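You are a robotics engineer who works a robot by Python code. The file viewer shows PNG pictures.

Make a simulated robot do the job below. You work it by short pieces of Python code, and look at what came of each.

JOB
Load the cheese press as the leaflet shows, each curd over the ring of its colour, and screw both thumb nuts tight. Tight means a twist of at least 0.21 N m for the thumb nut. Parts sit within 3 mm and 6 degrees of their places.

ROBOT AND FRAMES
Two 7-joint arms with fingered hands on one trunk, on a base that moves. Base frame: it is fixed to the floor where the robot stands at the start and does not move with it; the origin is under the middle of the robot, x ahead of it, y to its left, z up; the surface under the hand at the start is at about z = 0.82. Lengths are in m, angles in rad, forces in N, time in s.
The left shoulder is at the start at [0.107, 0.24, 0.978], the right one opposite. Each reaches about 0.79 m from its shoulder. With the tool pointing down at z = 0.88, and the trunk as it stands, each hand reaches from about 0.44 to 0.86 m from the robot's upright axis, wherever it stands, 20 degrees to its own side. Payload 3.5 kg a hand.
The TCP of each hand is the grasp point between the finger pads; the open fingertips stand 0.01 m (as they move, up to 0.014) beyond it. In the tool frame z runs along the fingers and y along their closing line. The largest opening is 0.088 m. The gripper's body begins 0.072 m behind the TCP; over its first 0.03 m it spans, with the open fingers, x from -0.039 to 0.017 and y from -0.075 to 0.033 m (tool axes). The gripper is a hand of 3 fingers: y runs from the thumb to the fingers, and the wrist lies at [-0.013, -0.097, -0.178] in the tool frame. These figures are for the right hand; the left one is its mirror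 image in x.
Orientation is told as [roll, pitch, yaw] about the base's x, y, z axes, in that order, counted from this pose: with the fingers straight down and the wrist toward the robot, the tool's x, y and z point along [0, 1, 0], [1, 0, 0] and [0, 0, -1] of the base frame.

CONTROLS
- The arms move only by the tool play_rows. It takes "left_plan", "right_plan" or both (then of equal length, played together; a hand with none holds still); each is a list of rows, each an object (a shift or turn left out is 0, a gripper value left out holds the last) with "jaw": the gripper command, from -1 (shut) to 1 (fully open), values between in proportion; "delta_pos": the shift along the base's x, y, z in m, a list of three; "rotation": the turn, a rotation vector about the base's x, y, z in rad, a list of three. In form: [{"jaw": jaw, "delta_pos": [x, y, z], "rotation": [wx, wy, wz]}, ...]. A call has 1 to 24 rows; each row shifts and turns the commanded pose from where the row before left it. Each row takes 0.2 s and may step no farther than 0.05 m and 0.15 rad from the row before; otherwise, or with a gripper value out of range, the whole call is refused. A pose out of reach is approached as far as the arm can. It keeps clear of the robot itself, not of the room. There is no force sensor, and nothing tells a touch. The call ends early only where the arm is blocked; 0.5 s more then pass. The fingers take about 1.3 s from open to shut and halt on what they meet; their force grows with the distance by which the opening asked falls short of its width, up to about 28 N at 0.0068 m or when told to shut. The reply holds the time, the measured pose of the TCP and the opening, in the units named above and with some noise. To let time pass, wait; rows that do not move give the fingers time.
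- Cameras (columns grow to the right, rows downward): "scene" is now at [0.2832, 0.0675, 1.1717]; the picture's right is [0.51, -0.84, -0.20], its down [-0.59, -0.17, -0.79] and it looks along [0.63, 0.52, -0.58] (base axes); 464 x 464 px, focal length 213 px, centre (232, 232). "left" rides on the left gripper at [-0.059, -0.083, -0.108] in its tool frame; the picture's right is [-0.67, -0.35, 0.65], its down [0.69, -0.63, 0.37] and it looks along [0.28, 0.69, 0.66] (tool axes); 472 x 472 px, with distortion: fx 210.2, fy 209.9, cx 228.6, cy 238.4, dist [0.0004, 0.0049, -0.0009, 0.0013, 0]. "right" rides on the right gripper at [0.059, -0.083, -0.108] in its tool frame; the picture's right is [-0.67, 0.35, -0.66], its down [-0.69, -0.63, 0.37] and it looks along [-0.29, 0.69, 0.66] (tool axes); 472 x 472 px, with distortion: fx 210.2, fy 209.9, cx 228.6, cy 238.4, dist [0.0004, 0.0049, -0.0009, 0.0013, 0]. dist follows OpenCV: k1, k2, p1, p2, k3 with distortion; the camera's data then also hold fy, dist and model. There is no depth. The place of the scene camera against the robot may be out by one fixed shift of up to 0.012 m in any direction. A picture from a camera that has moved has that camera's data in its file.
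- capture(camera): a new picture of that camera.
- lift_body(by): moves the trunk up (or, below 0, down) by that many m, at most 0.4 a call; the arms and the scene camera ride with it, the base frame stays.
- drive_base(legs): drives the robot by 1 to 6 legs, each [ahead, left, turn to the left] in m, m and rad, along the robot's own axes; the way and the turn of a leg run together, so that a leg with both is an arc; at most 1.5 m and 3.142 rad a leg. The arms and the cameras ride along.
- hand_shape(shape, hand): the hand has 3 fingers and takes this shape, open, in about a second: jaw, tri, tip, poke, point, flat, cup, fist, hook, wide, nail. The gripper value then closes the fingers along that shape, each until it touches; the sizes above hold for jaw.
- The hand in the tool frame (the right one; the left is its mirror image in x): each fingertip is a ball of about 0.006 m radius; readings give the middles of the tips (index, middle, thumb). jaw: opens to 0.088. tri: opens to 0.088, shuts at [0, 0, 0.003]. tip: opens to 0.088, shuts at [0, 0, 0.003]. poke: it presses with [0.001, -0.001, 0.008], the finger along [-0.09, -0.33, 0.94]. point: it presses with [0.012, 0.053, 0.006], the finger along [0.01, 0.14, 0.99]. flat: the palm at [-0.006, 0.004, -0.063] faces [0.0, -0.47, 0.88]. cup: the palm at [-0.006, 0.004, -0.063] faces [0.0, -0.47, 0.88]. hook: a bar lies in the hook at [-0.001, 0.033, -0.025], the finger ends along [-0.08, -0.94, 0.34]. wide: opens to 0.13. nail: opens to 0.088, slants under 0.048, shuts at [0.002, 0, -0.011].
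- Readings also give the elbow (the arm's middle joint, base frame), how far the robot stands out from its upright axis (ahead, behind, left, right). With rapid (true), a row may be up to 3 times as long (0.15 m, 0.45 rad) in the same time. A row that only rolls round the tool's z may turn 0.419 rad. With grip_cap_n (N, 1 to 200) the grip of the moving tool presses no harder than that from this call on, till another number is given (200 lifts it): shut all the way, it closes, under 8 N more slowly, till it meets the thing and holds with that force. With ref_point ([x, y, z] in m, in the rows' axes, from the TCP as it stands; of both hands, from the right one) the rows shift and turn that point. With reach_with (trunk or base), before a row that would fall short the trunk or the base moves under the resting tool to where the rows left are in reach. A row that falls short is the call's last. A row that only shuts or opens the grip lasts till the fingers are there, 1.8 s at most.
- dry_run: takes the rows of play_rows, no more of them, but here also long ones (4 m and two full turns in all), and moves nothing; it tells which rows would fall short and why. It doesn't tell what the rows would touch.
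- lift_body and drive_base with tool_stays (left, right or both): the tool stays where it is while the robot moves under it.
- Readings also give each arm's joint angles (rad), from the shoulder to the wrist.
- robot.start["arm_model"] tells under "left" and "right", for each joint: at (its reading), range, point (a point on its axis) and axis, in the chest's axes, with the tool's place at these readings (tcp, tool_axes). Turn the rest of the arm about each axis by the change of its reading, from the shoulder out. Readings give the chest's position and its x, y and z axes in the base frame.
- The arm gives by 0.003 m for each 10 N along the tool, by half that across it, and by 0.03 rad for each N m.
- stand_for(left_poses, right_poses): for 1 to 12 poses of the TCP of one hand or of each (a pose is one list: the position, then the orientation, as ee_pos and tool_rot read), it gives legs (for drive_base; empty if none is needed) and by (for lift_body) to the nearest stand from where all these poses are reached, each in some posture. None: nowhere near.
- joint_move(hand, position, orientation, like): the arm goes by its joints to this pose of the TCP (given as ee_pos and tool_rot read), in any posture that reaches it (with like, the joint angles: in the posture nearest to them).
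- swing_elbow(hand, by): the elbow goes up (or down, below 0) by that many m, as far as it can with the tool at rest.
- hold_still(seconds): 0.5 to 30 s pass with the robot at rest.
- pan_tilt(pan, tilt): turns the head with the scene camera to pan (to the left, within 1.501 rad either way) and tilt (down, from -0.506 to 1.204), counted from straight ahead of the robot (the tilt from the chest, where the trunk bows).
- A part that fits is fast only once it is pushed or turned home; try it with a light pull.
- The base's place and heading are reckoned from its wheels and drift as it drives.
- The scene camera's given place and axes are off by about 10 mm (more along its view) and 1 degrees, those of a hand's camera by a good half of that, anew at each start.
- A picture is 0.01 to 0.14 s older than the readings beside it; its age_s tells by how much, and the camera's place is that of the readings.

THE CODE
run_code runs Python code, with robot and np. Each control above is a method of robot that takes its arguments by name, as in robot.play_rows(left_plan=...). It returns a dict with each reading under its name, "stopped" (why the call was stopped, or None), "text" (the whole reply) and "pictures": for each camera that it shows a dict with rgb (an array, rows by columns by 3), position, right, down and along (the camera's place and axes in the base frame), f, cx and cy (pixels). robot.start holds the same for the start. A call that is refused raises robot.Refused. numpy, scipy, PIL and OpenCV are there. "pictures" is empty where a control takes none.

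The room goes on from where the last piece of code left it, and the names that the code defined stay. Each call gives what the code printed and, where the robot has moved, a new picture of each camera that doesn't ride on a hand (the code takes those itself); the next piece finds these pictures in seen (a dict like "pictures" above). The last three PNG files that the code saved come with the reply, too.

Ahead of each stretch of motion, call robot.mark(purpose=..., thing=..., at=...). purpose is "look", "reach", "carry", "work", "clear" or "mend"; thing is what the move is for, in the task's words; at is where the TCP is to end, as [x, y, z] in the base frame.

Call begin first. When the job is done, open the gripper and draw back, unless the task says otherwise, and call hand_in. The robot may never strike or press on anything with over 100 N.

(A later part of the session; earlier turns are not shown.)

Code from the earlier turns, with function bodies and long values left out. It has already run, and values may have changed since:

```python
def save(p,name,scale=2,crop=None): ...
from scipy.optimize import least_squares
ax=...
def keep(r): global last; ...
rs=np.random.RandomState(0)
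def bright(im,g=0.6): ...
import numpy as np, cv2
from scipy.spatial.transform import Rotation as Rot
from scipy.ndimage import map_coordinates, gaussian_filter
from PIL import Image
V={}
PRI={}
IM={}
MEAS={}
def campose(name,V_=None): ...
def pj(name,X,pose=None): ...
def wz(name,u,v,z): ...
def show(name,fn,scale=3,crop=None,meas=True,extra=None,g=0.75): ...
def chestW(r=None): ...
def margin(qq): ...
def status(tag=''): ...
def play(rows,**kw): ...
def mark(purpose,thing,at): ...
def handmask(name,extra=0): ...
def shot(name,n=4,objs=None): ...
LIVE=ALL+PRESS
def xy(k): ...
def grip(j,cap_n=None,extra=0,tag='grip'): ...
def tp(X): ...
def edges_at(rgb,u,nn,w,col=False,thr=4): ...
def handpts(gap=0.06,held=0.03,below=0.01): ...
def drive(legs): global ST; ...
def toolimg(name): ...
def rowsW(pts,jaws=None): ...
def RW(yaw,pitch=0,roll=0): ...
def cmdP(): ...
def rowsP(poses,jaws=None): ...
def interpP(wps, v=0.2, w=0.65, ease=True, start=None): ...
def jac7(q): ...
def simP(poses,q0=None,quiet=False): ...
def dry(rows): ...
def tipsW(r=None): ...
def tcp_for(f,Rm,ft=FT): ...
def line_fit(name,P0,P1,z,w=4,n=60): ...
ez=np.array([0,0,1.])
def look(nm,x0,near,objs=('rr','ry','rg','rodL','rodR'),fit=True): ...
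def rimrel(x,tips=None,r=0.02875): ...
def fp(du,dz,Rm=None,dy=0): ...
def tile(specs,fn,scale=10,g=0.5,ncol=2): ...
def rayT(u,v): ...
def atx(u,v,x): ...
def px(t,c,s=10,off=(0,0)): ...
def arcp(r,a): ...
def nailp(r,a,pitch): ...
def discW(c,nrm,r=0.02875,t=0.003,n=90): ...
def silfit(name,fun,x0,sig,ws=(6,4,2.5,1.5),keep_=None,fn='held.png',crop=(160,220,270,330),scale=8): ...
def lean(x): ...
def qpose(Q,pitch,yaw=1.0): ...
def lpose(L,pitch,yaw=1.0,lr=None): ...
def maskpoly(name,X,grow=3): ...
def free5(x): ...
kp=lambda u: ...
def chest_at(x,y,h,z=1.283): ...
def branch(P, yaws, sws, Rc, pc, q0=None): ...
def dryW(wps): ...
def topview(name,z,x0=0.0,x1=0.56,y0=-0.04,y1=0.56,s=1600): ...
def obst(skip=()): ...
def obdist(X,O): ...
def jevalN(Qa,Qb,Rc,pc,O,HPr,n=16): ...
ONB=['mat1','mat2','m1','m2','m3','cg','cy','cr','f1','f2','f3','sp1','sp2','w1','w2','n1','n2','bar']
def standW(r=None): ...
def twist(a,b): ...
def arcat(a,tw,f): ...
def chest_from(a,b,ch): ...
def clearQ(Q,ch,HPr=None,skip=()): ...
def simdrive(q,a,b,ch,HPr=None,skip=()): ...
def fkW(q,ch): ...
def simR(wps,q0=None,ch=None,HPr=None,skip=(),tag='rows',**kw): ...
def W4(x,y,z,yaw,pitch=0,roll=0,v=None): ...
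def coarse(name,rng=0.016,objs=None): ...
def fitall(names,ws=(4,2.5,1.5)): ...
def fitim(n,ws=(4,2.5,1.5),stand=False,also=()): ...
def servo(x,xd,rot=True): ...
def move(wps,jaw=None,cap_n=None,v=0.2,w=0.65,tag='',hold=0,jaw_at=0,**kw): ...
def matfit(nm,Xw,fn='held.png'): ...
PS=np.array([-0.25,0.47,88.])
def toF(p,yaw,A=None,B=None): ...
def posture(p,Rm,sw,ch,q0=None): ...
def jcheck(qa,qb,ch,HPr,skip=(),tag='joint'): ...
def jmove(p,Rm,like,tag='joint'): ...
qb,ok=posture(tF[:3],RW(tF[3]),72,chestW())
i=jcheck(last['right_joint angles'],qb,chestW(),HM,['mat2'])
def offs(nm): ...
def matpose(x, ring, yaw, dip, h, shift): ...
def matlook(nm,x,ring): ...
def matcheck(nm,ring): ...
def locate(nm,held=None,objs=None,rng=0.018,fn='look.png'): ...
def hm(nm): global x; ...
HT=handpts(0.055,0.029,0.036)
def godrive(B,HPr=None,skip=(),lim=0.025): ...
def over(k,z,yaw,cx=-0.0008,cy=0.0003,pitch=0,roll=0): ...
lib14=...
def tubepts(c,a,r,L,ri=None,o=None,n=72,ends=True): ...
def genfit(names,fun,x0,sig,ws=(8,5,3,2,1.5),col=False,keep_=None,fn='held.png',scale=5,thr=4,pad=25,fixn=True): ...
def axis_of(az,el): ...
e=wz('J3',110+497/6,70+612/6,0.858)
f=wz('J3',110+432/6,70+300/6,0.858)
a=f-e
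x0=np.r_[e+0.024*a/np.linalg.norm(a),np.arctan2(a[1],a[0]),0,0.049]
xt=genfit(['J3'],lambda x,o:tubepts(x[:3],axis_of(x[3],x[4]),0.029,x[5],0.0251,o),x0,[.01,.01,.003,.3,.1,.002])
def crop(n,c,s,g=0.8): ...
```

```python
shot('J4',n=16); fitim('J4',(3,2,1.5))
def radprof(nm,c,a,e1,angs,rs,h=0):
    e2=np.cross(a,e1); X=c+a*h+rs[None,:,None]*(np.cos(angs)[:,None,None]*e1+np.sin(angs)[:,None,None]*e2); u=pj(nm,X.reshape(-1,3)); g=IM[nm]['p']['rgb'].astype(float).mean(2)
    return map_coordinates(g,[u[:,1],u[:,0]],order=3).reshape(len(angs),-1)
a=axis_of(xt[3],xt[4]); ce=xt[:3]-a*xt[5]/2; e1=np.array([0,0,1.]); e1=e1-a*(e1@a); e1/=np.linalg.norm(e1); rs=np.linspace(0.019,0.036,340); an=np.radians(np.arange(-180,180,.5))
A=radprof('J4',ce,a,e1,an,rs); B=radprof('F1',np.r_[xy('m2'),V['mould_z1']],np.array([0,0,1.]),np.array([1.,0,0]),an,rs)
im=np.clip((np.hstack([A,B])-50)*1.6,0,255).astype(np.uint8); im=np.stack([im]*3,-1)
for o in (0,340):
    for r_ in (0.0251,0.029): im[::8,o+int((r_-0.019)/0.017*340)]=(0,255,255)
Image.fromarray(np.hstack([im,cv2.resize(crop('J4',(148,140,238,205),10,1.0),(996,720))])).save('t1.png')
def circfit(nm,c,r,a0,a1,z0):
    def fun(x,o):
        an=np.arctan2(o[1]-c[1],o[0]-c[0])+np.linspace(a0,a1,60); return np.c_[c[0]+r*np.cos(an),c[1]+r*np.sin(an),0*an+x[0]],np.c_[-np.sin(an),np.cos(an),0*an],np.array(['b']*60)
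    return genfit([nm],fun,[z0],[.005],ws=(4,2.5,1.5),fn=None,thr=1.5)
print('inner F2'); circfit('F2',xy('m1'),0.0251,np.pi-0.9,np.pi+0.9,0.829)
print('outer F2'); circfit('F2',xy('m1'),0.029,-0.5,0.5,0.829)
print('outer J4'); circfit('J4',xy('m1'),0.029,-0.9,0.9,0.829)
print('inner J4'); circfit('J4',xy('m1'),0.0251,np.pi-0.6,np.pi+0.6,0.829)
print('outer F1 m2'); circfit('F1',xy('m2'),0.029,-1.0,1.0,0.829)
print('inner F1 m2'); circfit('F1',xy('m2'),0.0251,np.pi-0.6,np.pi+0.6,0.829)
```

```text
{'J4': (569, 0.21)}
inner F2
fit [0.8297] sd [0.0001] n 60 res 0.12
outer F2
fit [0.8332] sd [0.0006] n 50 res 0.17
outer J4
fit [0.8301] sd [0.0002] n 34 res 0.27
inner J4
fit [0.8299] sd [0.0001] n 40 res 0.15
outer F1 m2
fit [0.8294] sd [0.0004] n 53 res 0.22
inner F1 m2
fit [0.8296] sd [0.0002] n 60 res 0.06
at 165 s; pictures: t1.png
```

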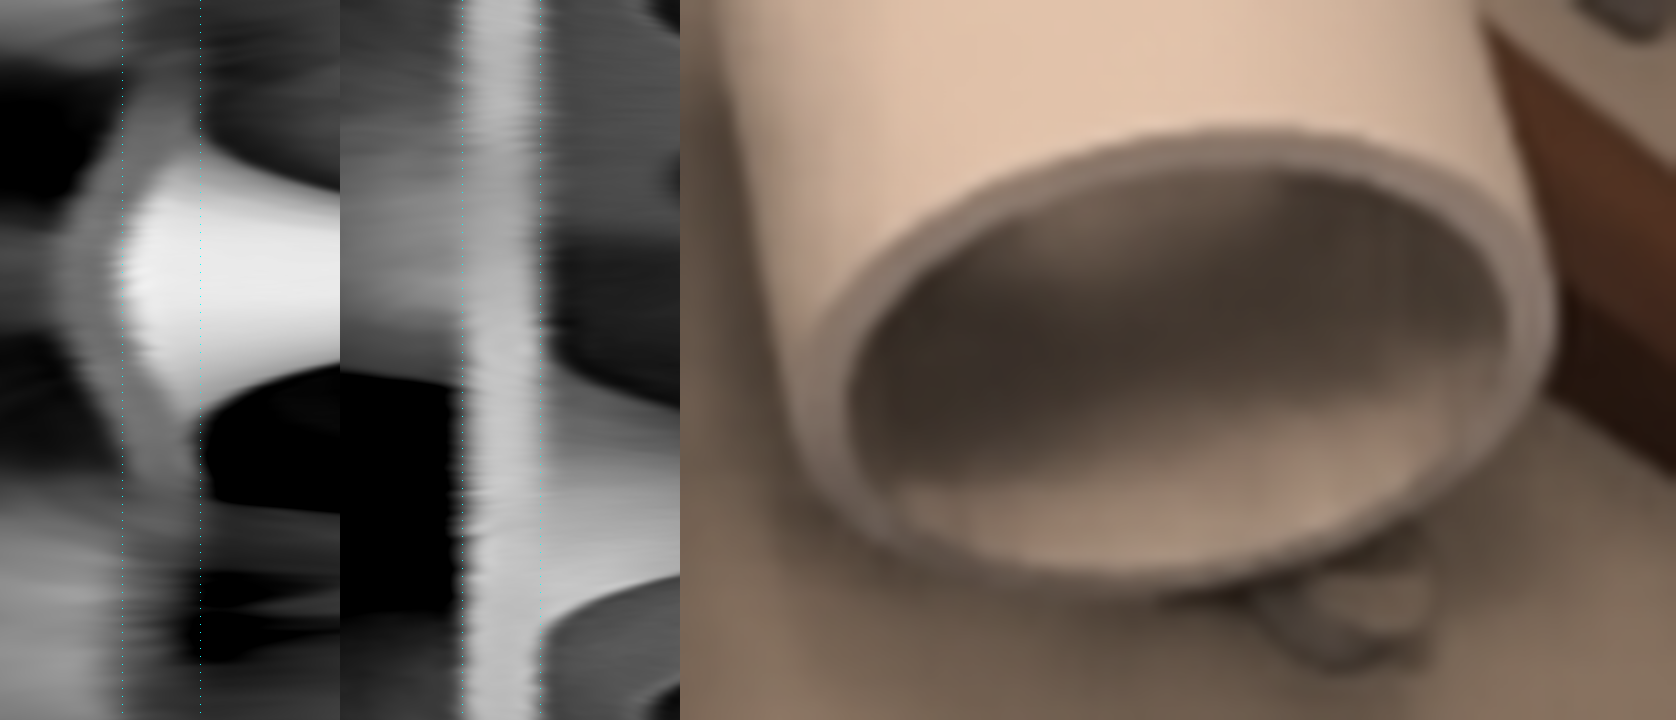

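```python
LM=0.0473; V['zb']=0.8297; PRI['zb']=(0.8297,0.0003)
x0=np.r_[xt[0]-0.002,xt[1],0.8587,xt[3],0,LM]
tf=lambda x,o:tubepts(x[:3],axis_of(x[3],x[4]),0.029,x[5],0.0251,o)
xt=genfit(['J4'],tf,x0,[.005,.005,.0005,.1,.005,.0003],ws=(2.5,2,1.5,1.2)); az=np.degrees(xt[3]); print(az)
for stand in [standW(),(-0.38,0.40,45),(-0.33,0.40,65),(-0.25,0.47,88),(-0.27,0.35,85)]:
    ch=chest_from(standW(),np.array(stand,float),chestW()); print(np.round(stand,2))
    for yw,ro in [(az-90,-45),(az-90,-35),(az+90,-45),(az+90,-35),(az-90,45)]:
        o=[]
        for sw in [50,75,100,125]:
            qq,ok=posture(xt[:3],RW(yw,0,ro),sw,ch); c,d,_,_=clearQ(qq[None],ch,handpts(0.08,0)); o.append('%d: %s'%(sw,'mg %.2f q6 %.2f'%(margin(qq),qq[5]) if ok else '--'))
        print('   yaw %.0f roll %d obj %.3f '%(yw,ro,d[0]),' | '.join(o))
```

```text
fit [0.2142 0.1324 0.8582 0.3862 0.0009 0.0473] sd [0.0005 0.0002 0.0003 0.0069 0.0041 0.0003] n 163 res 0.16
22.128075838210158
[-0.42  0.5  35.93]
   yaw -68 roll -45 obj 0.009  50: -- | 75: -- | 100: -- | 125: --
   yaw -68 roll -35 obj 0.019  50: -- | 75: -- | 100: -- | 125: --
   yaw 112 roll -45 obj 0.011  50: -- | 75: -- | 100: -- | 125: --
   yaw 112 roll -35 obj 0.020  50: -- | 75: -- | 100: -- | 125: --
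   yaw -68 roll 45 obj 0.015  50: mg 0.41 q6 -1.02 | 75: mg -0.00 q6 -0.98 | 100: mg 0.15 q6 -0.92 | 125: mg 0.60 q6 -0.85
[-0.38  0.4  45.  ]
   yaw -68 roll -45 obj 0.013  50: mg 0.73 q6 -1.96 | 75: mg 0.64 q6 -2.22 | 100: mg 0.42 q6 -2.45 | 125: mg 0.29 q6 -2.58
   yaw -68 roll -35 obj 0.013  50: mg 0.58 q6 -1.80 | 75: mg 0.50 q6 -2.11 | 100: mg 0.47 q6 -2.40 | 125: mg 0.29 q6 -2.58
   yaw 112 roll -45 obj 0.013  50: mg -0.09 q6 -0.89 | 75: mg 0.59 q6 0.93 | 100: mg 0.37 q6 -1.14 | 125: mg 0.68 q6 -1.43
   yaw 112 roll -35 obj 0.014  50: mg 0.72 q6 0.89 | 75: mg 0.07 q6 -0.98 | 100: mg 0.47 q6 -1.22 | 125: mg 0.75 q6 -1.53
   yaw -68 roll 45 obj 0.015  50: mg 0.64 q6 -1.46 | 75: mg 0.25 q6 -1.39 | 100: mg -0.12 q6 -1.27 | 125: mg 0.31 q6 -1.13
[-0.33  0.4  65.  ]
   yaw -68 roll -45 obj 0.011  50: mg 0.48 q6 -1.92 | 75: mg 0.37 q6 -2.32 | 100: mg 0.13 q6 -2.73 | 125: --
   yaw -68 roll -35 obj 0.013  50: mg 0.38 q6 -1.78 | 75: mg 0.32 q6 -2.16 | 100: mg 0.31 q6 -2.53 | 125: mg 0.08 q6 -2.79
   yaw 112 roll -45 obj 0.013  50: mg -0.11 q6 -0.98 | 75: mg 0.02 q6 -1.09 | 100: mg 0.26 q6 -1.34 | 125: mg 0.47 q6 -1.69
   yaw 112 roll -35 obj 0.014  50: mg 0.00 q6 0.94 | 75: mg 0.10 q6 -1.10 | 100: mg 0.25 q6 -1.38 | 125: mg 0.47 q6 -1.75
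   yaw -68 roll 45 obj 0.015  50: mg 0.09 q6 -1.38 | 75: mg 0.07 q6 -1.17 | 100: mg 0.13 q6 -0.96 | 125: mg 0.29 q6 -0.77
[-0.25  0.47 88.  ]
   yaw -68 roll -45 obj 0.013  50: mg -0.08 q6 -1.80 | 75: mg 0.02 q6 -2.10 | 100: mg 0.19 q6 -2.29 | 125: mg 0.44 q6 -2.29
   yaw -68 roll -35 obj 0.013  50: mg -0.17 q6 -1.65 | 75: mg -0.05 q6 -1.93 | 100: mg 0.14 q6 -2.11 | 125: mg 0.36 q6 -2.14
   yaw 112 roll -45 obj 0.013  50: mg -0.05 q6 1.77 | 75: mg -0.17 q6 -1.87 | 100: mg 0.14 q6 -2.05 | 125: mg 0.29 q6 -2.29
   yaw 112 roll -35 obj 0.014  50: mg -0.17 q6 -1.64 | 75: mg -0.02 q6 -1.77 | 100: mg 0.12 q6 -1.98 | 125: mg 0.29 q6 -2.26
   yaw -68 roll 45 obj 0.015  50: mg -0.28 q6 -0.59 | 75: mg -0.12 q6 -0.27 | 100: mg -0.15 q6 -0.23 | 125: mg -0.14 q6 -0.56
[-0.27  0.35 85.  ]
   yaw -68 roll -45 obj 0.003  50: mg 0.12 q6 -1.93 | 75: mg 0.17 q6 -2.37 | 100: mg -0.01 q6 -2.88 | 125: --
   yaw -68 roll -35 obj 0.013  50: mg 0.02 q6 -1.80 | 75: mg 0.09 q6 -2.21 | 100: mg 0.23 q6 -2.59 | 125: mg 0.06 q6 -2.80
   yaw 112 roll -45 obj 0.013  50: mg -0.22 q6 -1.05 | 75: mg -0.08 q6 -1.22 | 100: mg 0.13 q6 -1.52 | 125: mg 0.21 q6 -1.92
   yaw 112 roll -35 obj 0.014  50: mg -0.24 q6 0.99 | 75: mg -0.11 q6 -1.20 | 100: mg 0.11 q6 -1.53 | 125: mg 0.25 q6 -1.95
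   yaw -68 roll 45 obj 0.015  50: mg -0.18 q6 -1.16 | 75: mg -0.10 q6 -0.85 | 100: mg -0.12 q6 -0.58 | 125: mg -0.28 q6 -0.49
at 165 s; pictures: held.png
```

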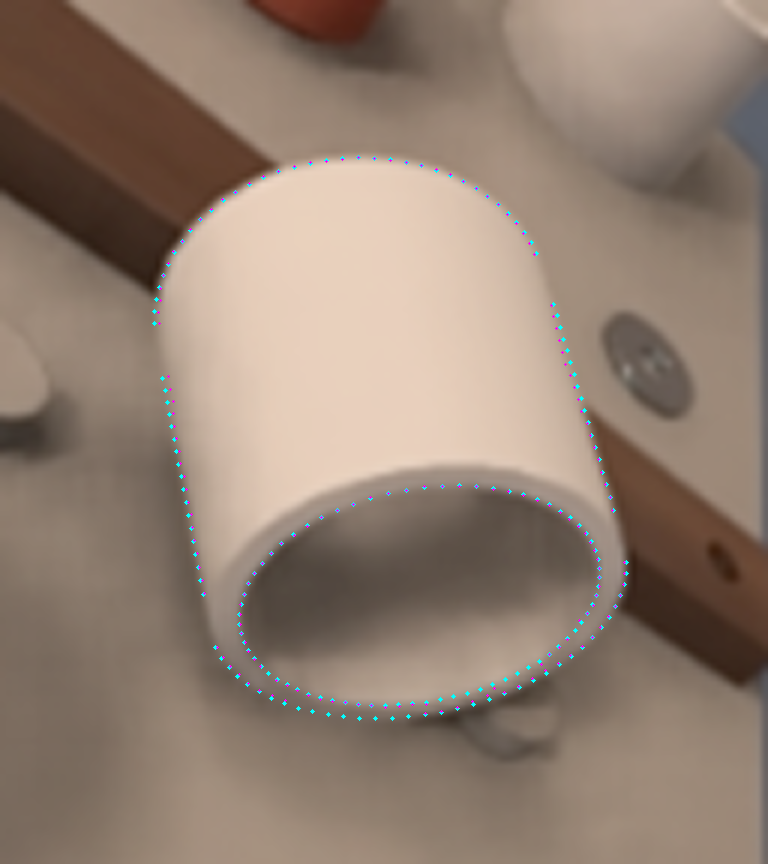

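```python
def handpts2(gap=0.06,held=None):
    P_,r=handpts(gap,0); ex=[[x_,y_,z_] for x_ in (-0.029,0.007) for y_ in (-0.065,-0.02,0.023) for z_ in (-0.082,-0.1)]
    P_=np.vstack([P_,ex]); r=np.r_[r,[0.012]*len(ex)]
    if held is not None: P_=np.vstack([P_,held]); r=np.r_[r,np.zeros(len(held))]
    return P_,r
aT=axis_of(xt[3],0); G0=xt[:3]-0.007*aT; Rg=RW(az-90,0,42); pg=G0-Rg@[-0.001,0.0003,0.003]; print(pg)
pre=pg-0.065*Rg[:,2]
ws=[W4(0.115,0.095,0.90,-35,0,8),(pre,Rg),(pg,Rg)]
q2=simR(ws,HPr=handpts2(0.088)); dry(rowsP(interpP(ws,v=0.15)))
for ro in [-20,-35,-48]:
    tF=toF((0.39,0.77,1.04),30)
    q3=simR([(pg+[0,0,0.05],Rg),W4(*tF[:3],tF[3],0,ro)],q2,HPr=handpts2(0.055))
    q3=simR([(pg+[0,0,0.05],Rg),W4(0.12,0.09,0.90,-50,0,ro),W4(0.12,0.09,0.86,-50,0,ro)],q2,HPr=handpts2(0.055),tag='  down')
```

```text
[0.2064 0.1295 0.8611]
rows leaf 0.320 obj 0.010 (end 0.010) margin 0.38 j1 sw 74>119 [-0.33  0.67  0.26  1.52  0.12 -0.93  2.42]
12 rows: every row is in reach
rows leaf 0.224 obj 0.031 (end 0.155) margin 0.59 j7 sw 119>97 [-0.1   1.36  0.05  1.77  1.25 -1.91  1.68]
  down leaf 0.297 obj 0.019 (end 0.019) margin 0.59 j7 sw 119>103 [-0.25  0.97  0.03  1.54  0.88 -1.85  1.96]
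rows leaf 0.201 obj 0.031 (end 0.155) margin 0.57 j6 sw 119>106 [ 0.11  1.22 -0.07  1.71  1.22 -2.3   1.69]
  down leaf 0.283 obj 0.005 (end 0.005) margin 0.59 j7 sw 119>108 [-0.07  0.93 -0.07  1.37  0.92 -2.11  1.92]
rows leaf 0.190 obj 0.031 (end 0.155) margin 0.31 j6 sw 119>113 [ 0.21  1.09 -0.12  1.63  1.13 -2.55  1.65]
  down leaf 0.261 obj -0.020 (end -0.020) margin 0.41 j6 sw 119>111 [ 0.08  0.88 -0.16  1.18  0.9  -2.27  1.87]
at 165 s; pictures: scene
```

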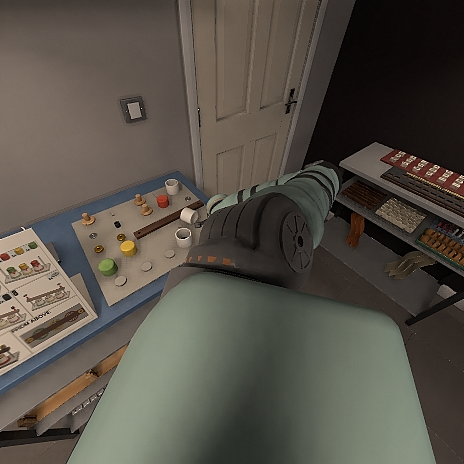

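```python
OFF=offs('J4')[0]; print(OFF)
mark('mend','fallen white mould',pg)
move([W4(0.115,0.095,0.90,-35,0,8),(pre-OFF,Rg)],v=0.12,w=0.6,jaw=1.0)
shot('J5',n=4); IM['J5']['objs']=[k for k in LIVE]
maskpoly('J5',tubepts(xt[:3],aT,0.029,LM,0.0251,campose('J5')[0])[0],2); fitim('J5',(5,3,2,1.5)); show('J5','look.png',2)
IM['J5']['mask']=None; handmask('J5')
xt2=genfit(['J5'],tf,xt,[.004,.004,.0005,.1,.005,.0003],ws=(4,2.5,1.5,1.2)); print(np.degrees(xt2[3]),offs('J5'))
```

```text
[-0.0019  0.0021  0.001 ]
 t 168.6 tcp [0.1675 0.1122 0.9066] yaw -67.9 err mm [-0.5  1.2 -1.8] mrad [ 1. -2.  2.] gap 0.0832 q [-0.52  0.68  0.36  1.77  0.25 -1.02  2.41] sw 114 clr 0.344 
{'J5': (435, 0.24)}
fit [ 0.2148  0.1321  0.8581  0.3823 -0.0003  0.0474] sd [0.0003 0.0001 0.0004 0.0073 0.0044 0.0002] n 166 res 0.16
21.90404796954135 (array([ 0.0009,  0.0019, -0.0011]), array([0.0012, 0.0009, 0.0024]))
at 169 s; pictures: scene, look.png, held.png
```

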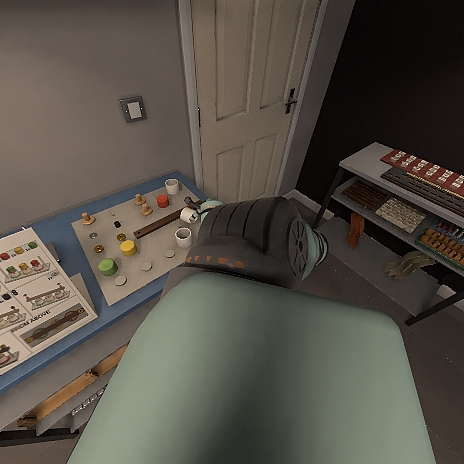

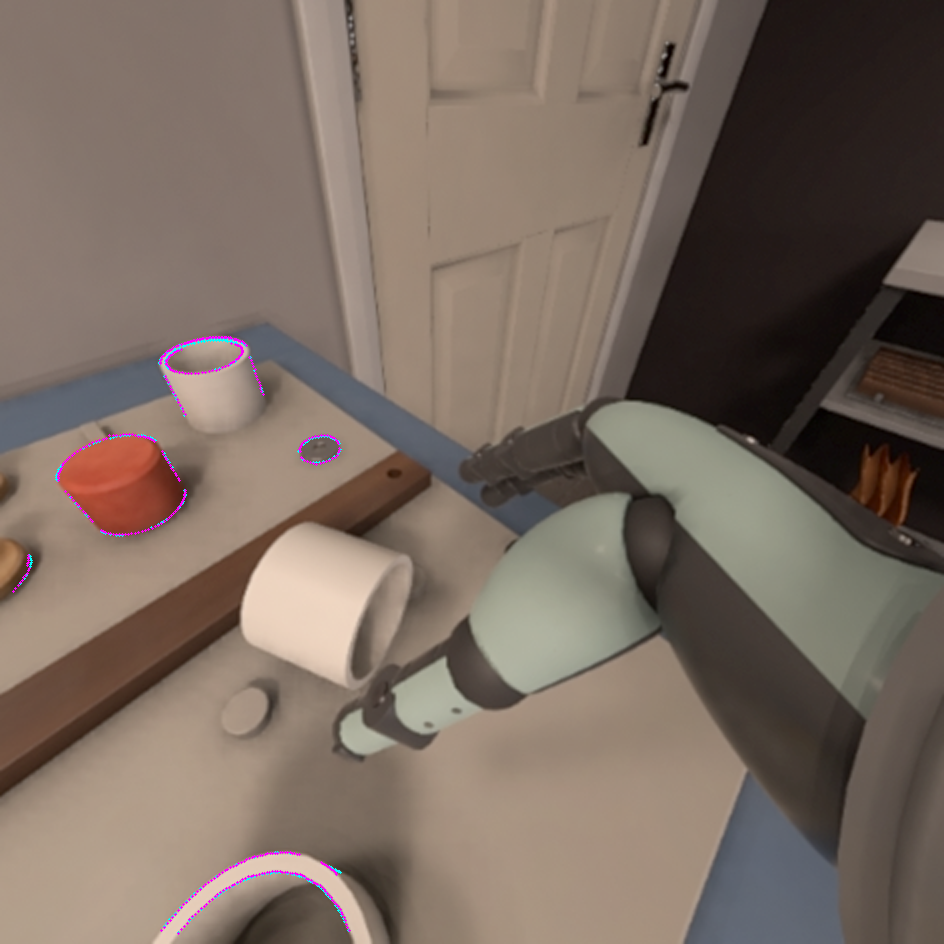

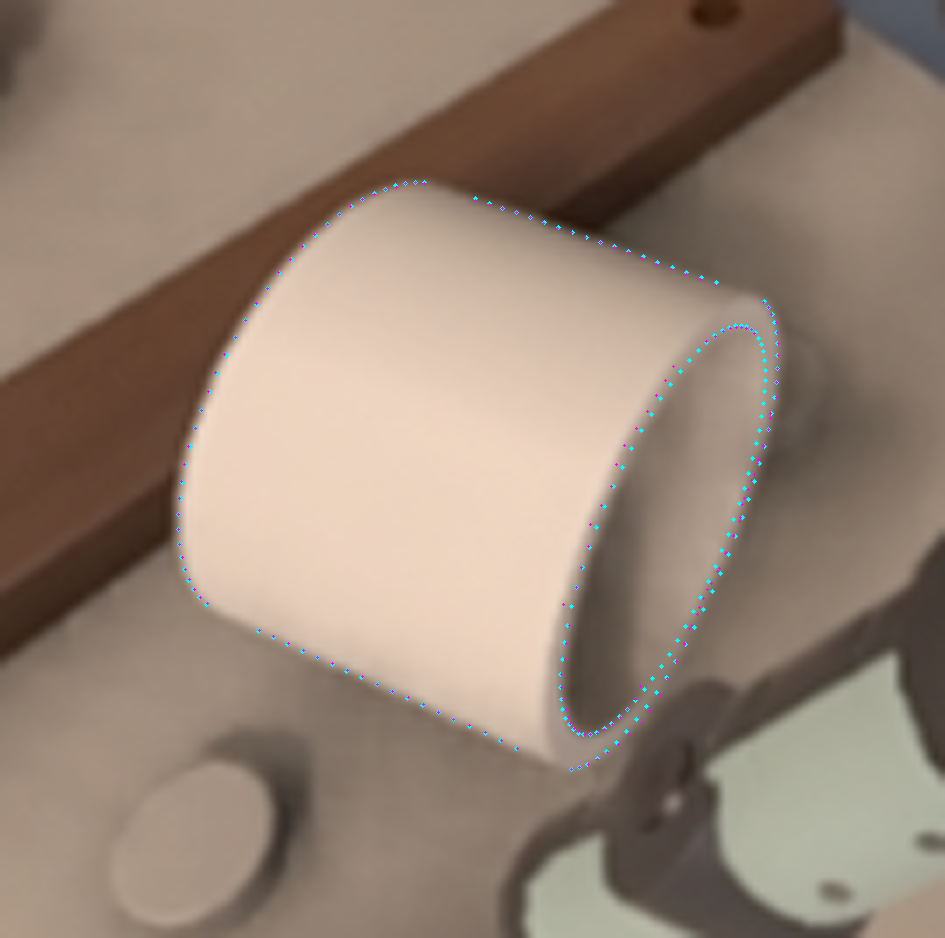

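```python
OFF=offs('J5')[0]; xt=xt2; aT=axis_of(xt[3],0); G0=xt[:3]-0.007*aT; pg=G0-Rg@[-0.001,0.0003,0.003]
move([(pg-OFF,Rg)],v=0.08)
shot('J6',n=2); pt,Rt=toolimg('J6'); print('tube in tool',((xt[:3]-pt)@Rt*1000).round(1))
def tubeT(x,o):  # tube in tool coordinates: centre, roll and pitch of its axis
    a=Rot.from_rotvec([x[3],0,0]).as_matrix()@Rot.from_rotvec([0,x[4],0]).as_matrix()@[0,0,-1.]; return a
def heldtube(nm,x0,r=0.029,L=LM,ri=0.0251,sig=(.003,.003,.003,.05,.1),ws=(6,4,2.5,1.5,1.2),col=False,fn='held.png',**kw):
    pt,Rt=toolimg(nm); x=genfit([nm],lambda x,o:tubepts(pt+Rt@x[:3],Rt@tubeT(x,o),r,L,ri,o),x0,sig,ws=ws,col=col,fn=fn,**kw)
    print('  tool mm',(x[:3]*1000).round(1),'tilt',np.degrees(x[3:]).round(1)); return x
xh=heldtube('J6',np.r_[(xt[:3]-pt)@Rt,0,np.radians(48)])
assert abs(xh[1])<0.005
grip(-1,12)
shot('J7',n=2); xh=heldtube('J7',xh)
```

```text
t 170.0 tcp [0.2053 0.1293 0.8607] yaw -67.7 err mm [-0.7  1.9 -1.5] mrad [ 2. -2. -2.] gap 0.0832 q [-0.35  0.66  0.27  1.53  0.12 -0.92  2.41] sw 119 clr 0.324 
tube in tool [ 4.8 -0.2  8.6]
fit [ 0.0051  0.0004  0.0078 -0.0302  0.8308] sd [0.0001 0.0002 0.0004 0.012  0.0082] n 85 res 0.12
  tool mm [5.1 0.4 7.8] tilt [-1.7 47.6]
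grip t 172.1 tcp [0.2055 0.1292 0.8605] yaw -67.7 err mm [-0.6  1.8 -1.7] mrad [ 2. -1. -2.] gap 0.051 q [-0.34  0.66  0.27  1.53  0.12 -0.92  2.41] sw 119 clr 0.324 
   tips [[0.0049, 0.0327, 0.0043], [-0.0102, 0.0332, 0.0031], [-0.0003, -0.0303, 0.0027]]
fit [ 0.0043  0.0021  0.0091 -0.0267  0.8339] sd [0.0001 0.0003 0.0007 0.0171 0.0146] n 50 res 0.05
  tool mm [4.3 2.1 9.1] tilt [-1.5 47.8]
at 172 s; pictures: scene, held.png
```

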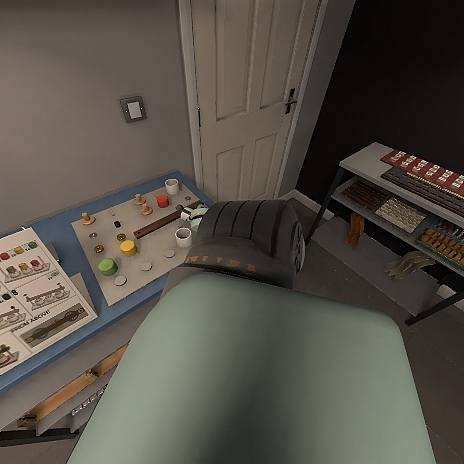

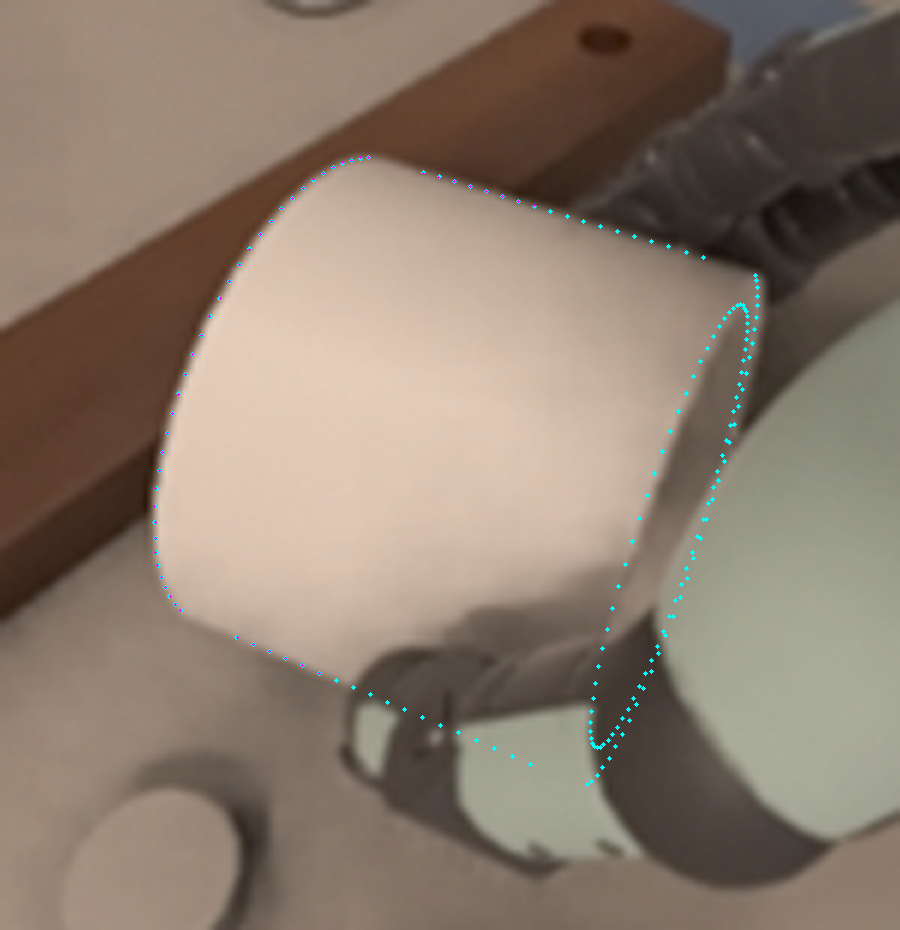

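```python
def tmask(name,grow=0):
    m=np.zeros((472,472),np.uint8); r=IM[name]['r']; t=tp(np.array(r['right_fingertips'][2]))[0]; ip=tp(np.array(r['right_fingertips'][2])*[1,0.55,0]+[0,-0.022,-0.019])[0]
    cv2.fillPoly(m,[np.array([(233,308),(237,293),(246,278),(262,261),(283,249),(310,243),(290,205),(305,195),(471,250),(471,471),(400,471),(330,330),(290,345),(255,358),(225,345)],np.int32)],1)
    f=lambda u:(int(round(u[0])),int(round(u[1])))
    cv2.circle(m,f(t),14+grow,1,-1); cv2.line(m,f(t),f(ip),1,30+2*grow); cv2.line(m,f(ip),(250,335),1,40+2*grow); IM[name]['mask']=m>0
p0,R0_=cmdP()
ws=[(p0+[0,0,0.035],R0_,0.1),W4(0.19,0.13,0.95,-45,0,-10)]
simR(ws,HPr=handpts2(0.055))
move(ws,v=0.15,w=0.65)
shot('J8',n=2); tmask('J8'); save(IM['J8']['p'],'look.png',5,(130,170,330,400))
```

```text
rows leaf 0.268 obj 0.033 (end 0.073) margin 0.60 j7 sw 119>106 [-0.17  1.1   0.13  1.62  1.04 -1.86  1.91]
 t 174.9 tcp [0.1885 0.1321 0.9501] yaw -45.0 err mm [-1.5  2.1  0.1] mrad [-6.  1.  2.] gap 0.049 q [-0.19  1.1   0.14  1.64  1.03 -1.86  1.92] sw 106 clr 0.268
at 175 s; pictures: scene, look.png
```

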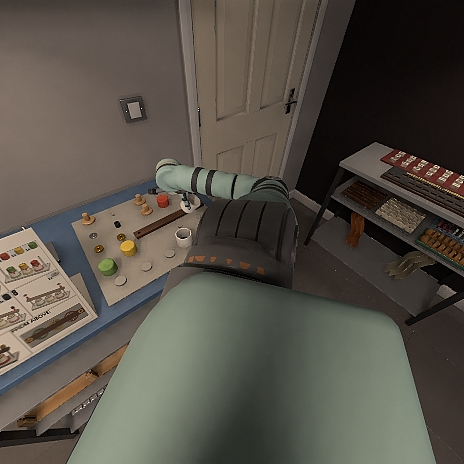

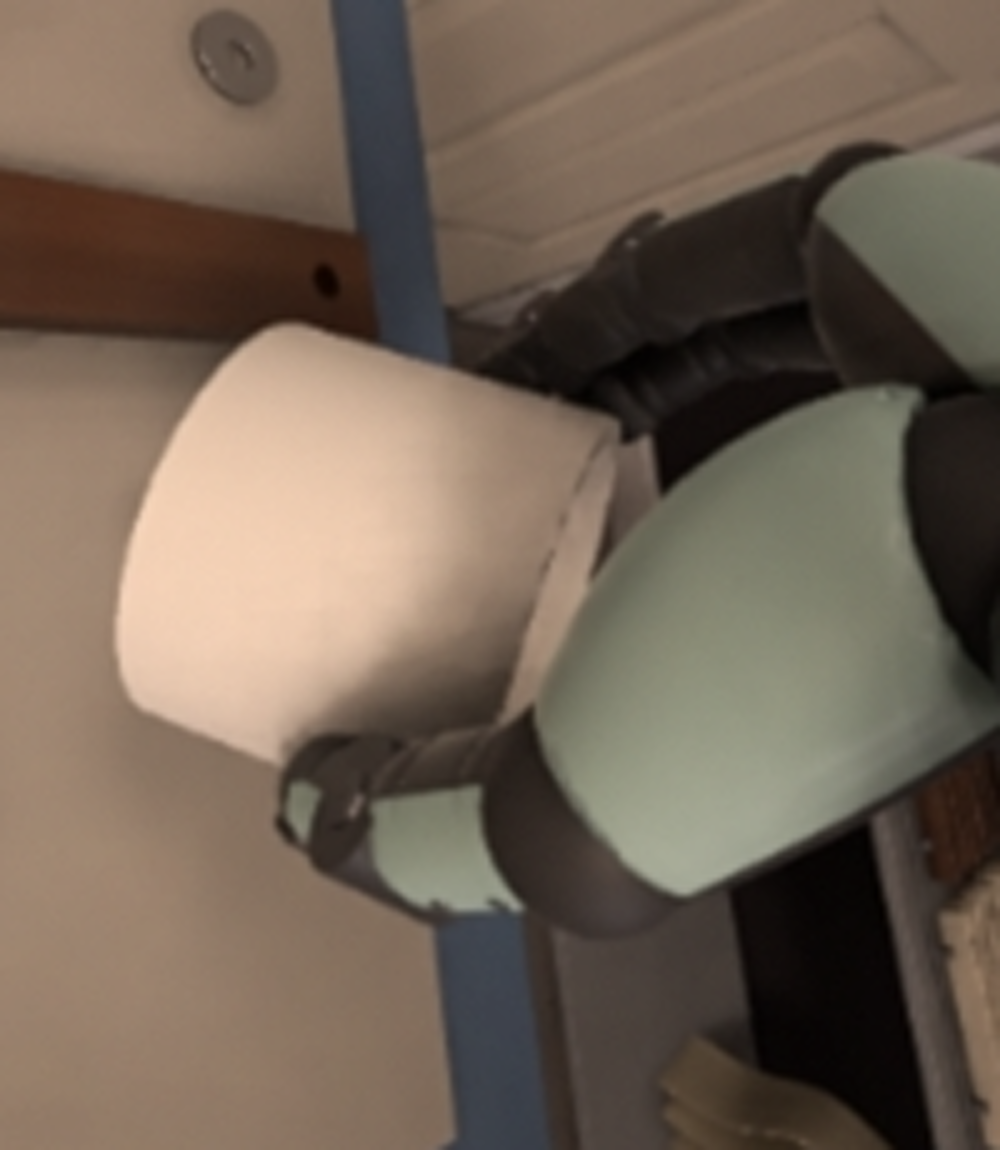

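```python
fitim('J8',(5,3,2,1.5)); xh=heldtube('J8',xh); print(last['right_fingertips'],offs('J8')); show('J8','look.png',2)
```

```text
{'J8': (546, 0.18)}
fit [ 0.0041  0.0013  0.0079 -0.0089  0.8512] sd [0.0002 0.0002 0.0003 0.0083 0.0083] n 102 res 0.18
  tool mm [4.1 1.3 7.9] tilt [-0.5 48.8]
[[0.005, 0.0322, 0.0029], [-0.0104, 0.0324, 0.0043], [-0.001, -0.0302, 0.0021]] (array([-0.0006,  0.0024, -0.    ]), array([-0.002 , -0.0029, -0.0009]))
at 175 s; pictures: held.png, look.png
```

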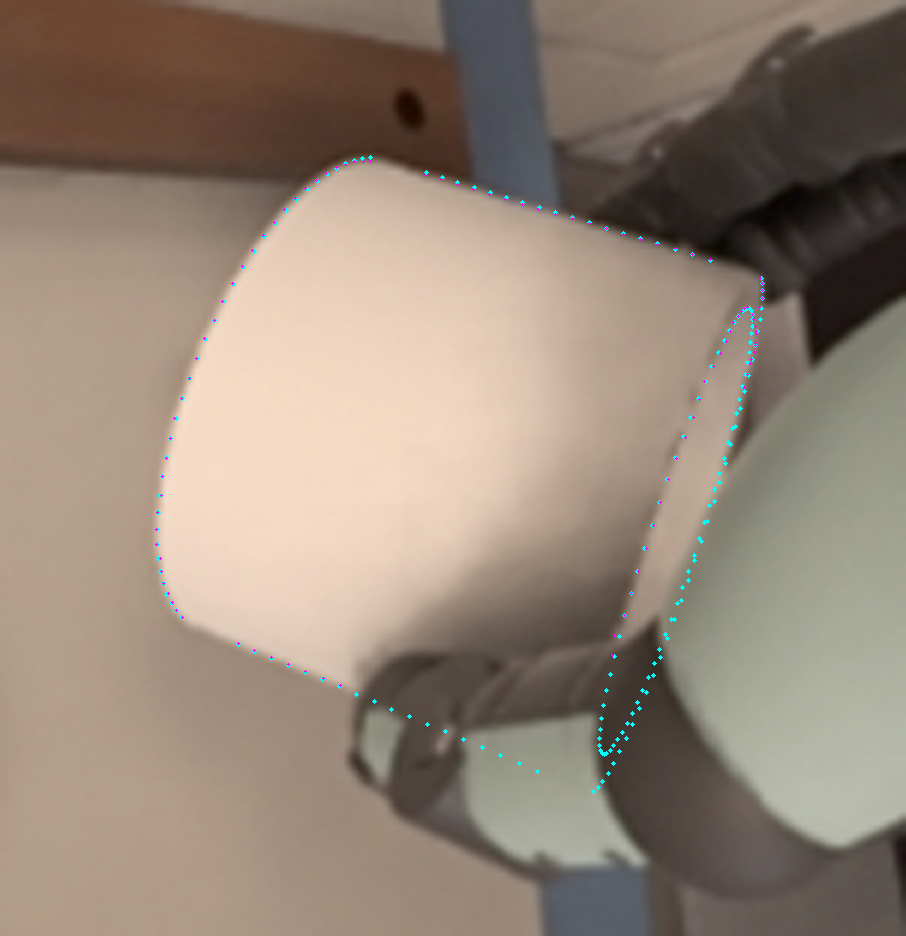

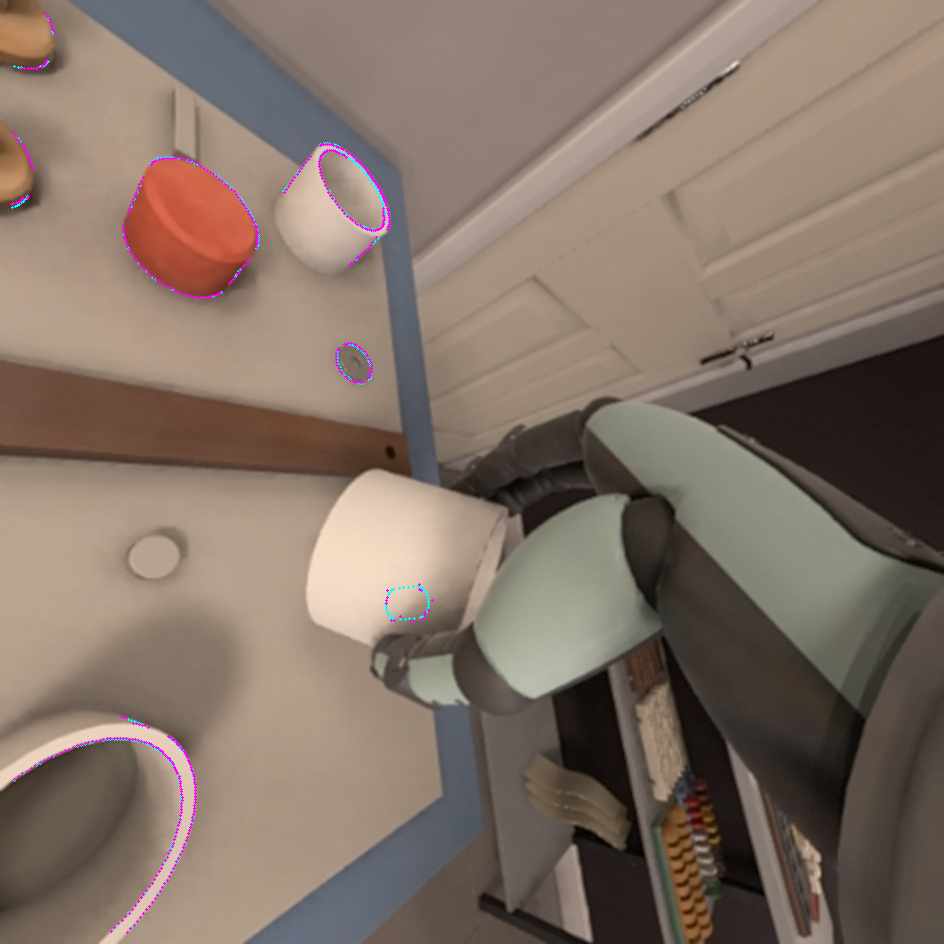

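```python
OFF=offs('J8')[0]; yw=-45; xh_=RW(yw)[:,0]; GP=np.array([-0.0012,0.0013,0.0032]); Cb=np.r_[0.152,0.118,0.8297]-0.029*xh_
def piv(th,ro,dz=0):
    th=np.radians(th); Rm=RW(yw,0,ro); return (Cb+xh_*(0.029*np.cos(th)-0.0307*np.sin(th))+ez*(0.029*np.sin(th)+0.0307*np.cos(th)+dz)-Rm@GP-OFF,Rm)
ws=[piv(26.8,-22,0.02),piv(26.8,-22,0.002)+(0.06,)]
ps2=[piv(24,-22,-0.0005),piv(17,-21,-0.001),piv(10,-17,-0.001),piv(4,-11,-0.001),piv(0,-5,-0.001),piv(0,0,-0.001),piv(0,0,-0.001)]
simR(ws+ps2,HPr=handpts2(0.055))
move(ws,v=0.12)
play(rowsP(ps2),grip_cap_n=4); status()
shot('J9',n=3); tmask('J9'); save(IM['J9']['p'],'look.png',5,(130,170,330,400))
```

```text
rows leaf 0.270 obj 0.025 (end 0.026) margin 0.78 j1 sw 105>98 [-0.37  1.01  0.07  1.62  0.75 -1.4   1.93]
 t 176.7 tcp [0.1438 0.1081 0.8749] yaw -45.0 err mm [2.5 1.9 0.2] mrad [-3. -1.  2.] gap 0.0496 q [-0.19  1.03 -0.04  1.54  0.92 -1.86  1.92] sw 101 clr 0.277 
 t 178.2 tcp [0.1523 0.1199 0.8642] yaw -45.0 err mm [-0.3  2.5  1.6] mrad [-1. -2. -0.] gap 0.0498 q [-0.38  1.01  0.08  1.63  0.75 -1.4   1.94] sw 98 clr 0.296
at 178 s; pictures: scene, look.png
```

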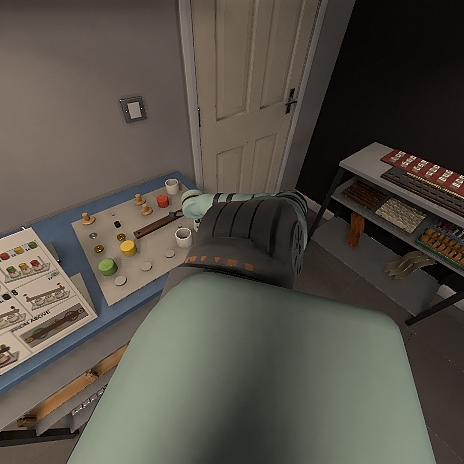

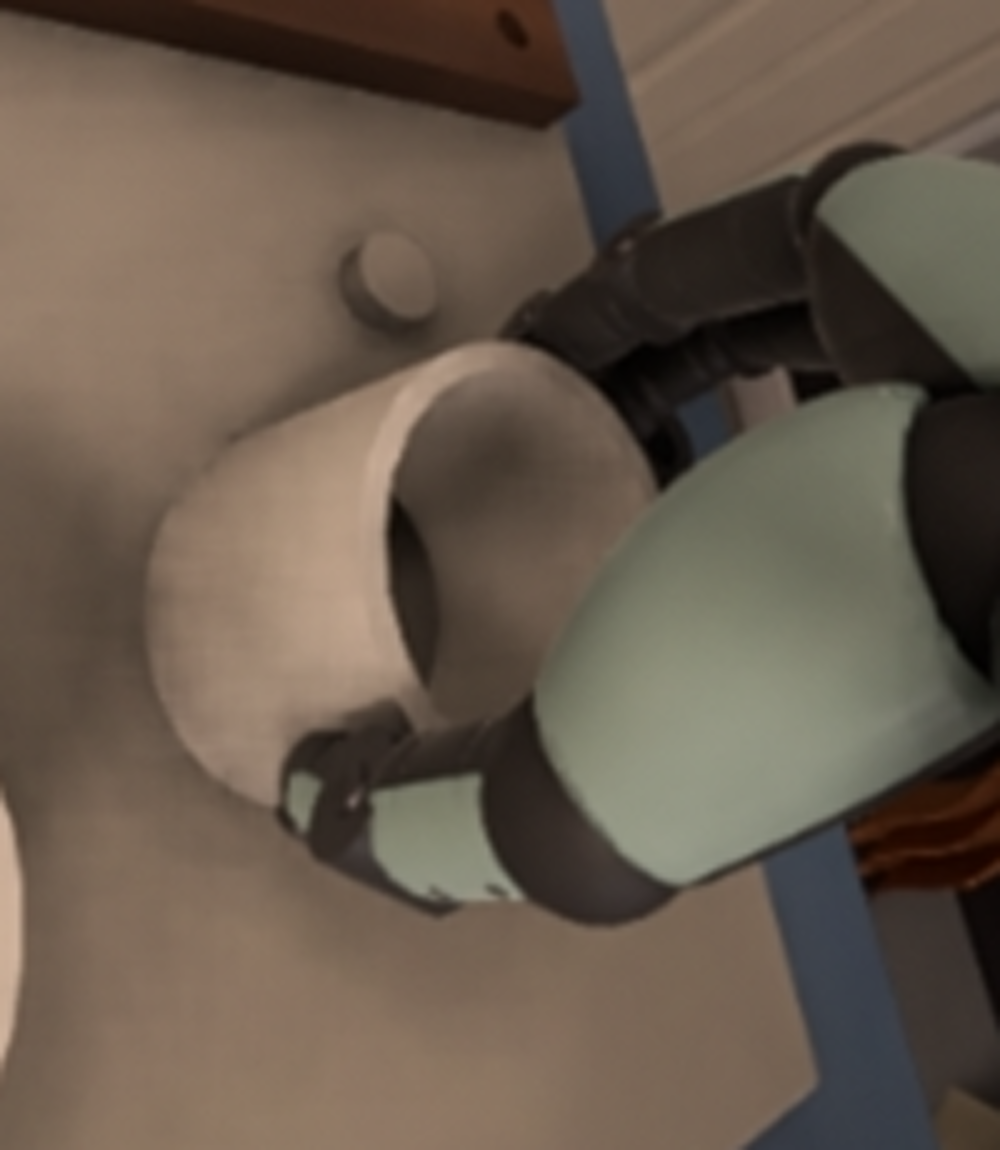

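```python
xh=heldtube('J9',np.r_[-0.001,0.0013,0.0102,0,0])
assert np.abs(xh[3:]).max()<0.08
HT=handpts(0.055,0.029,0.035); mark('carry','white mould',np.r_[xy('rg'),0.875])
p0,R0_=cmdP(); move([(p0+[0,0,0.055],R0_)],v=0.15,cap_n=6)
tF=toF((0.385,0.82,1.035),40); qb,ok=posture(tF[:3],RW(tF[3]),72,chestW()); i=jcheck(last['right_joint angles'],qb,chestW(),HT); assert ok and i['obj']>0.015 and i['tilt']<15
simdrive(qb,standW(),PS,chestW(),HT)
jmove(tF[:3],RW(tF[3]),qb); godrive(PS,HT)
def ht(nm):
    global xh
    tmask(nm); xh=heldtube(nm,xh); pt,Rt=toolimg(nm); maskpoly(nm,tubepts(pt+Rt@xh[:3],Rt@tubeT(xh,0),0.029,LM,None,campose(nm)[0])[0],3); m=IM[nm]['mask']; handmask(nm); IM[nm]['mask']|=m
locate('K1',ht)
```

```text
fit [-0.0006  0.0015  0.0075 -0.0186  0.0902] sd [0.0001 0.0003 0.0004 0.0054 0.0052] n 94 res 0.1
  tool mm [-0.6  1.5  7.5] tilt [-1.1  5.2]
Traceback (most recent call last):
  File "code150", line 2, in <module>
    assert np.abs(xh[3:]).max()<0.08
           ^^^^^^^^^^^^^^^^^^^^^^^^^
AssertionError
at 178 s; pictures: held.png
```

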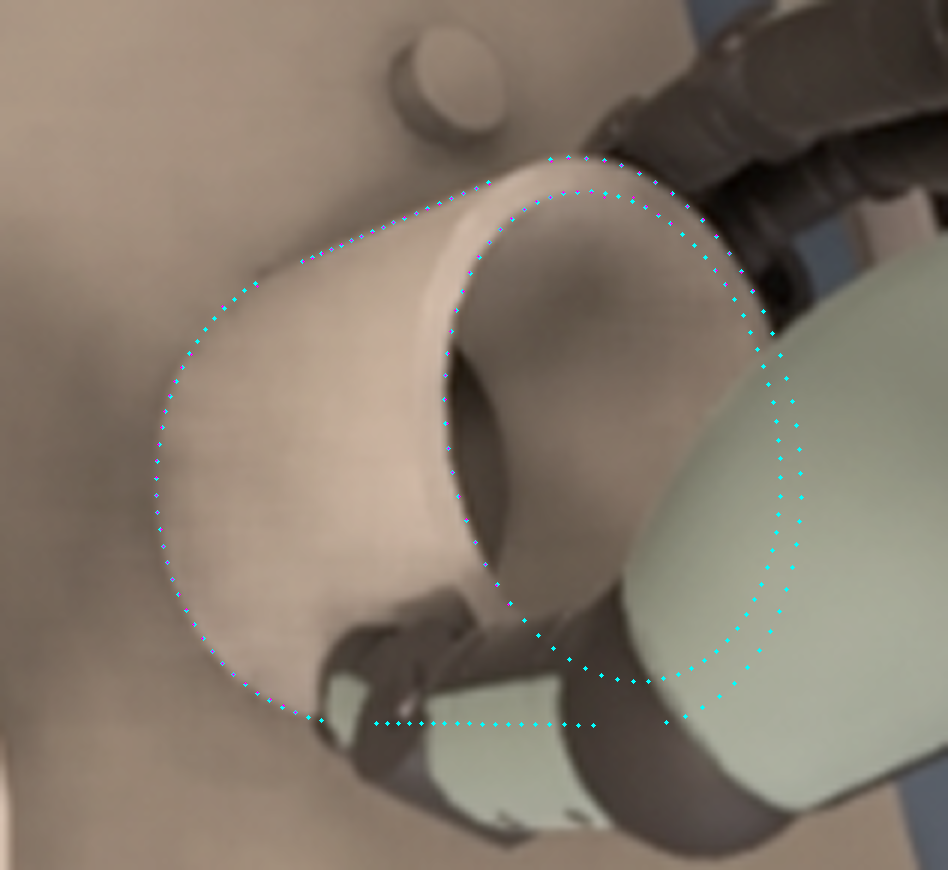

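```python
HT=handpts(0.055,0.029,0.035); mark('carry','white mould',np.r_[xy('rg'),0.875])
p0,R0_=cmdP(); move([(p0+[0,0,0.055],R0_)],v=0.15,cap_n=6)
tF=toF((0.385,0.82,1.035),40); qb,ok=posture(tF[:3],RW(tF[3]),72,chestW()); i=jcheck(last['right_joint angles'],qb,chestW(),HT); assert ok and i['obj']>0.015 and i['tilt']<15
simdrive(qb,standW(),PS,chestW(),HT)
jmove(tF[:3],RW(tF[3]),qb); godrive(PS,HT)
def ht(nm,**kw):
    global xh
    tmask(nm); xh=heldtube(nm,xh,**kw); pt,Rt=toolimg(nm); maskpoly(nm,tubepts(pt+Rt@xh[:3],Rt@tubeT(xh,0),kw.get('r',0.029),kw.get('L',LM),None,campose(nm)[0])[0],3); m=IM[nm]['mask']; handmask(nm); IM[nm]['mask']|=m
locate('K1',ht)
```

```text
t 178.9 tcp [0.1511 0.1191 0.9164] yaw -45.1 err mm [-1.4  1.7 -1.2] mrad [-1. -2.  2.] gap 0.0483 q [-0.46  1.1   0.19  1.76  0.9  -1.52  1.98] sw 97 clr 0.297 
joint leaf 0.240 obj 0.030 tilt 2 len 0.18 dev 0.019 dq 0.59 zmin 0.916 zmax 1.035 xmax 0.243 margin 0.82 [-0.18  1.69 -0.16  1.69  1.28 -1.03  1.51]
drive [ 0.059 -0.172  0.909] leaf 0.073 obj 0.024 corner -0.030 end tcp [0.385 0.82  1.035]
joint t 180.4 tcp [0.2427 0.2131 1.035 ] yaw -12.0 err mm [0.1 1.  0. ] mrad [-1. -3. -2.] gap 0.0482 q [-0.2   1.7  -0.17  1.69  1.26 -0.99  1.52] sw 69 clr 0.244 
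drive [ 0.059 -0.172  0.909] [0.075 0.025]
robot [-0.2502  0.4708] 85.8 
drove t 183.2 tcp [0.397  0.7938 1.0353] yaw 37.8 err mm [-0.6 -2.6  0.3] mrad [-1. -3.  1.] gap 0.0482 q [-0.2   1.7  -0.17  1.69  1.26 -0.99  1.52] sw 69 clr 0.081 
fit [ 0.0003  0.001   0.0075 -0.0181  0.152 ] sd [0.0001 0.0003 0.0004 0.0055 0.0047] n 105 res 0.09
  tool mm [0.3 1.  7.5] tilt [-1.   8.7]
coarse -4.5 12.0 4.24
{'K1': (610, 0.26)}
stand [-0.2507  0.4726 86.731 ] offs [-0.0003 -0.0012  0.0008]
at 183 s; pictures: scene, held.png, look.png
```

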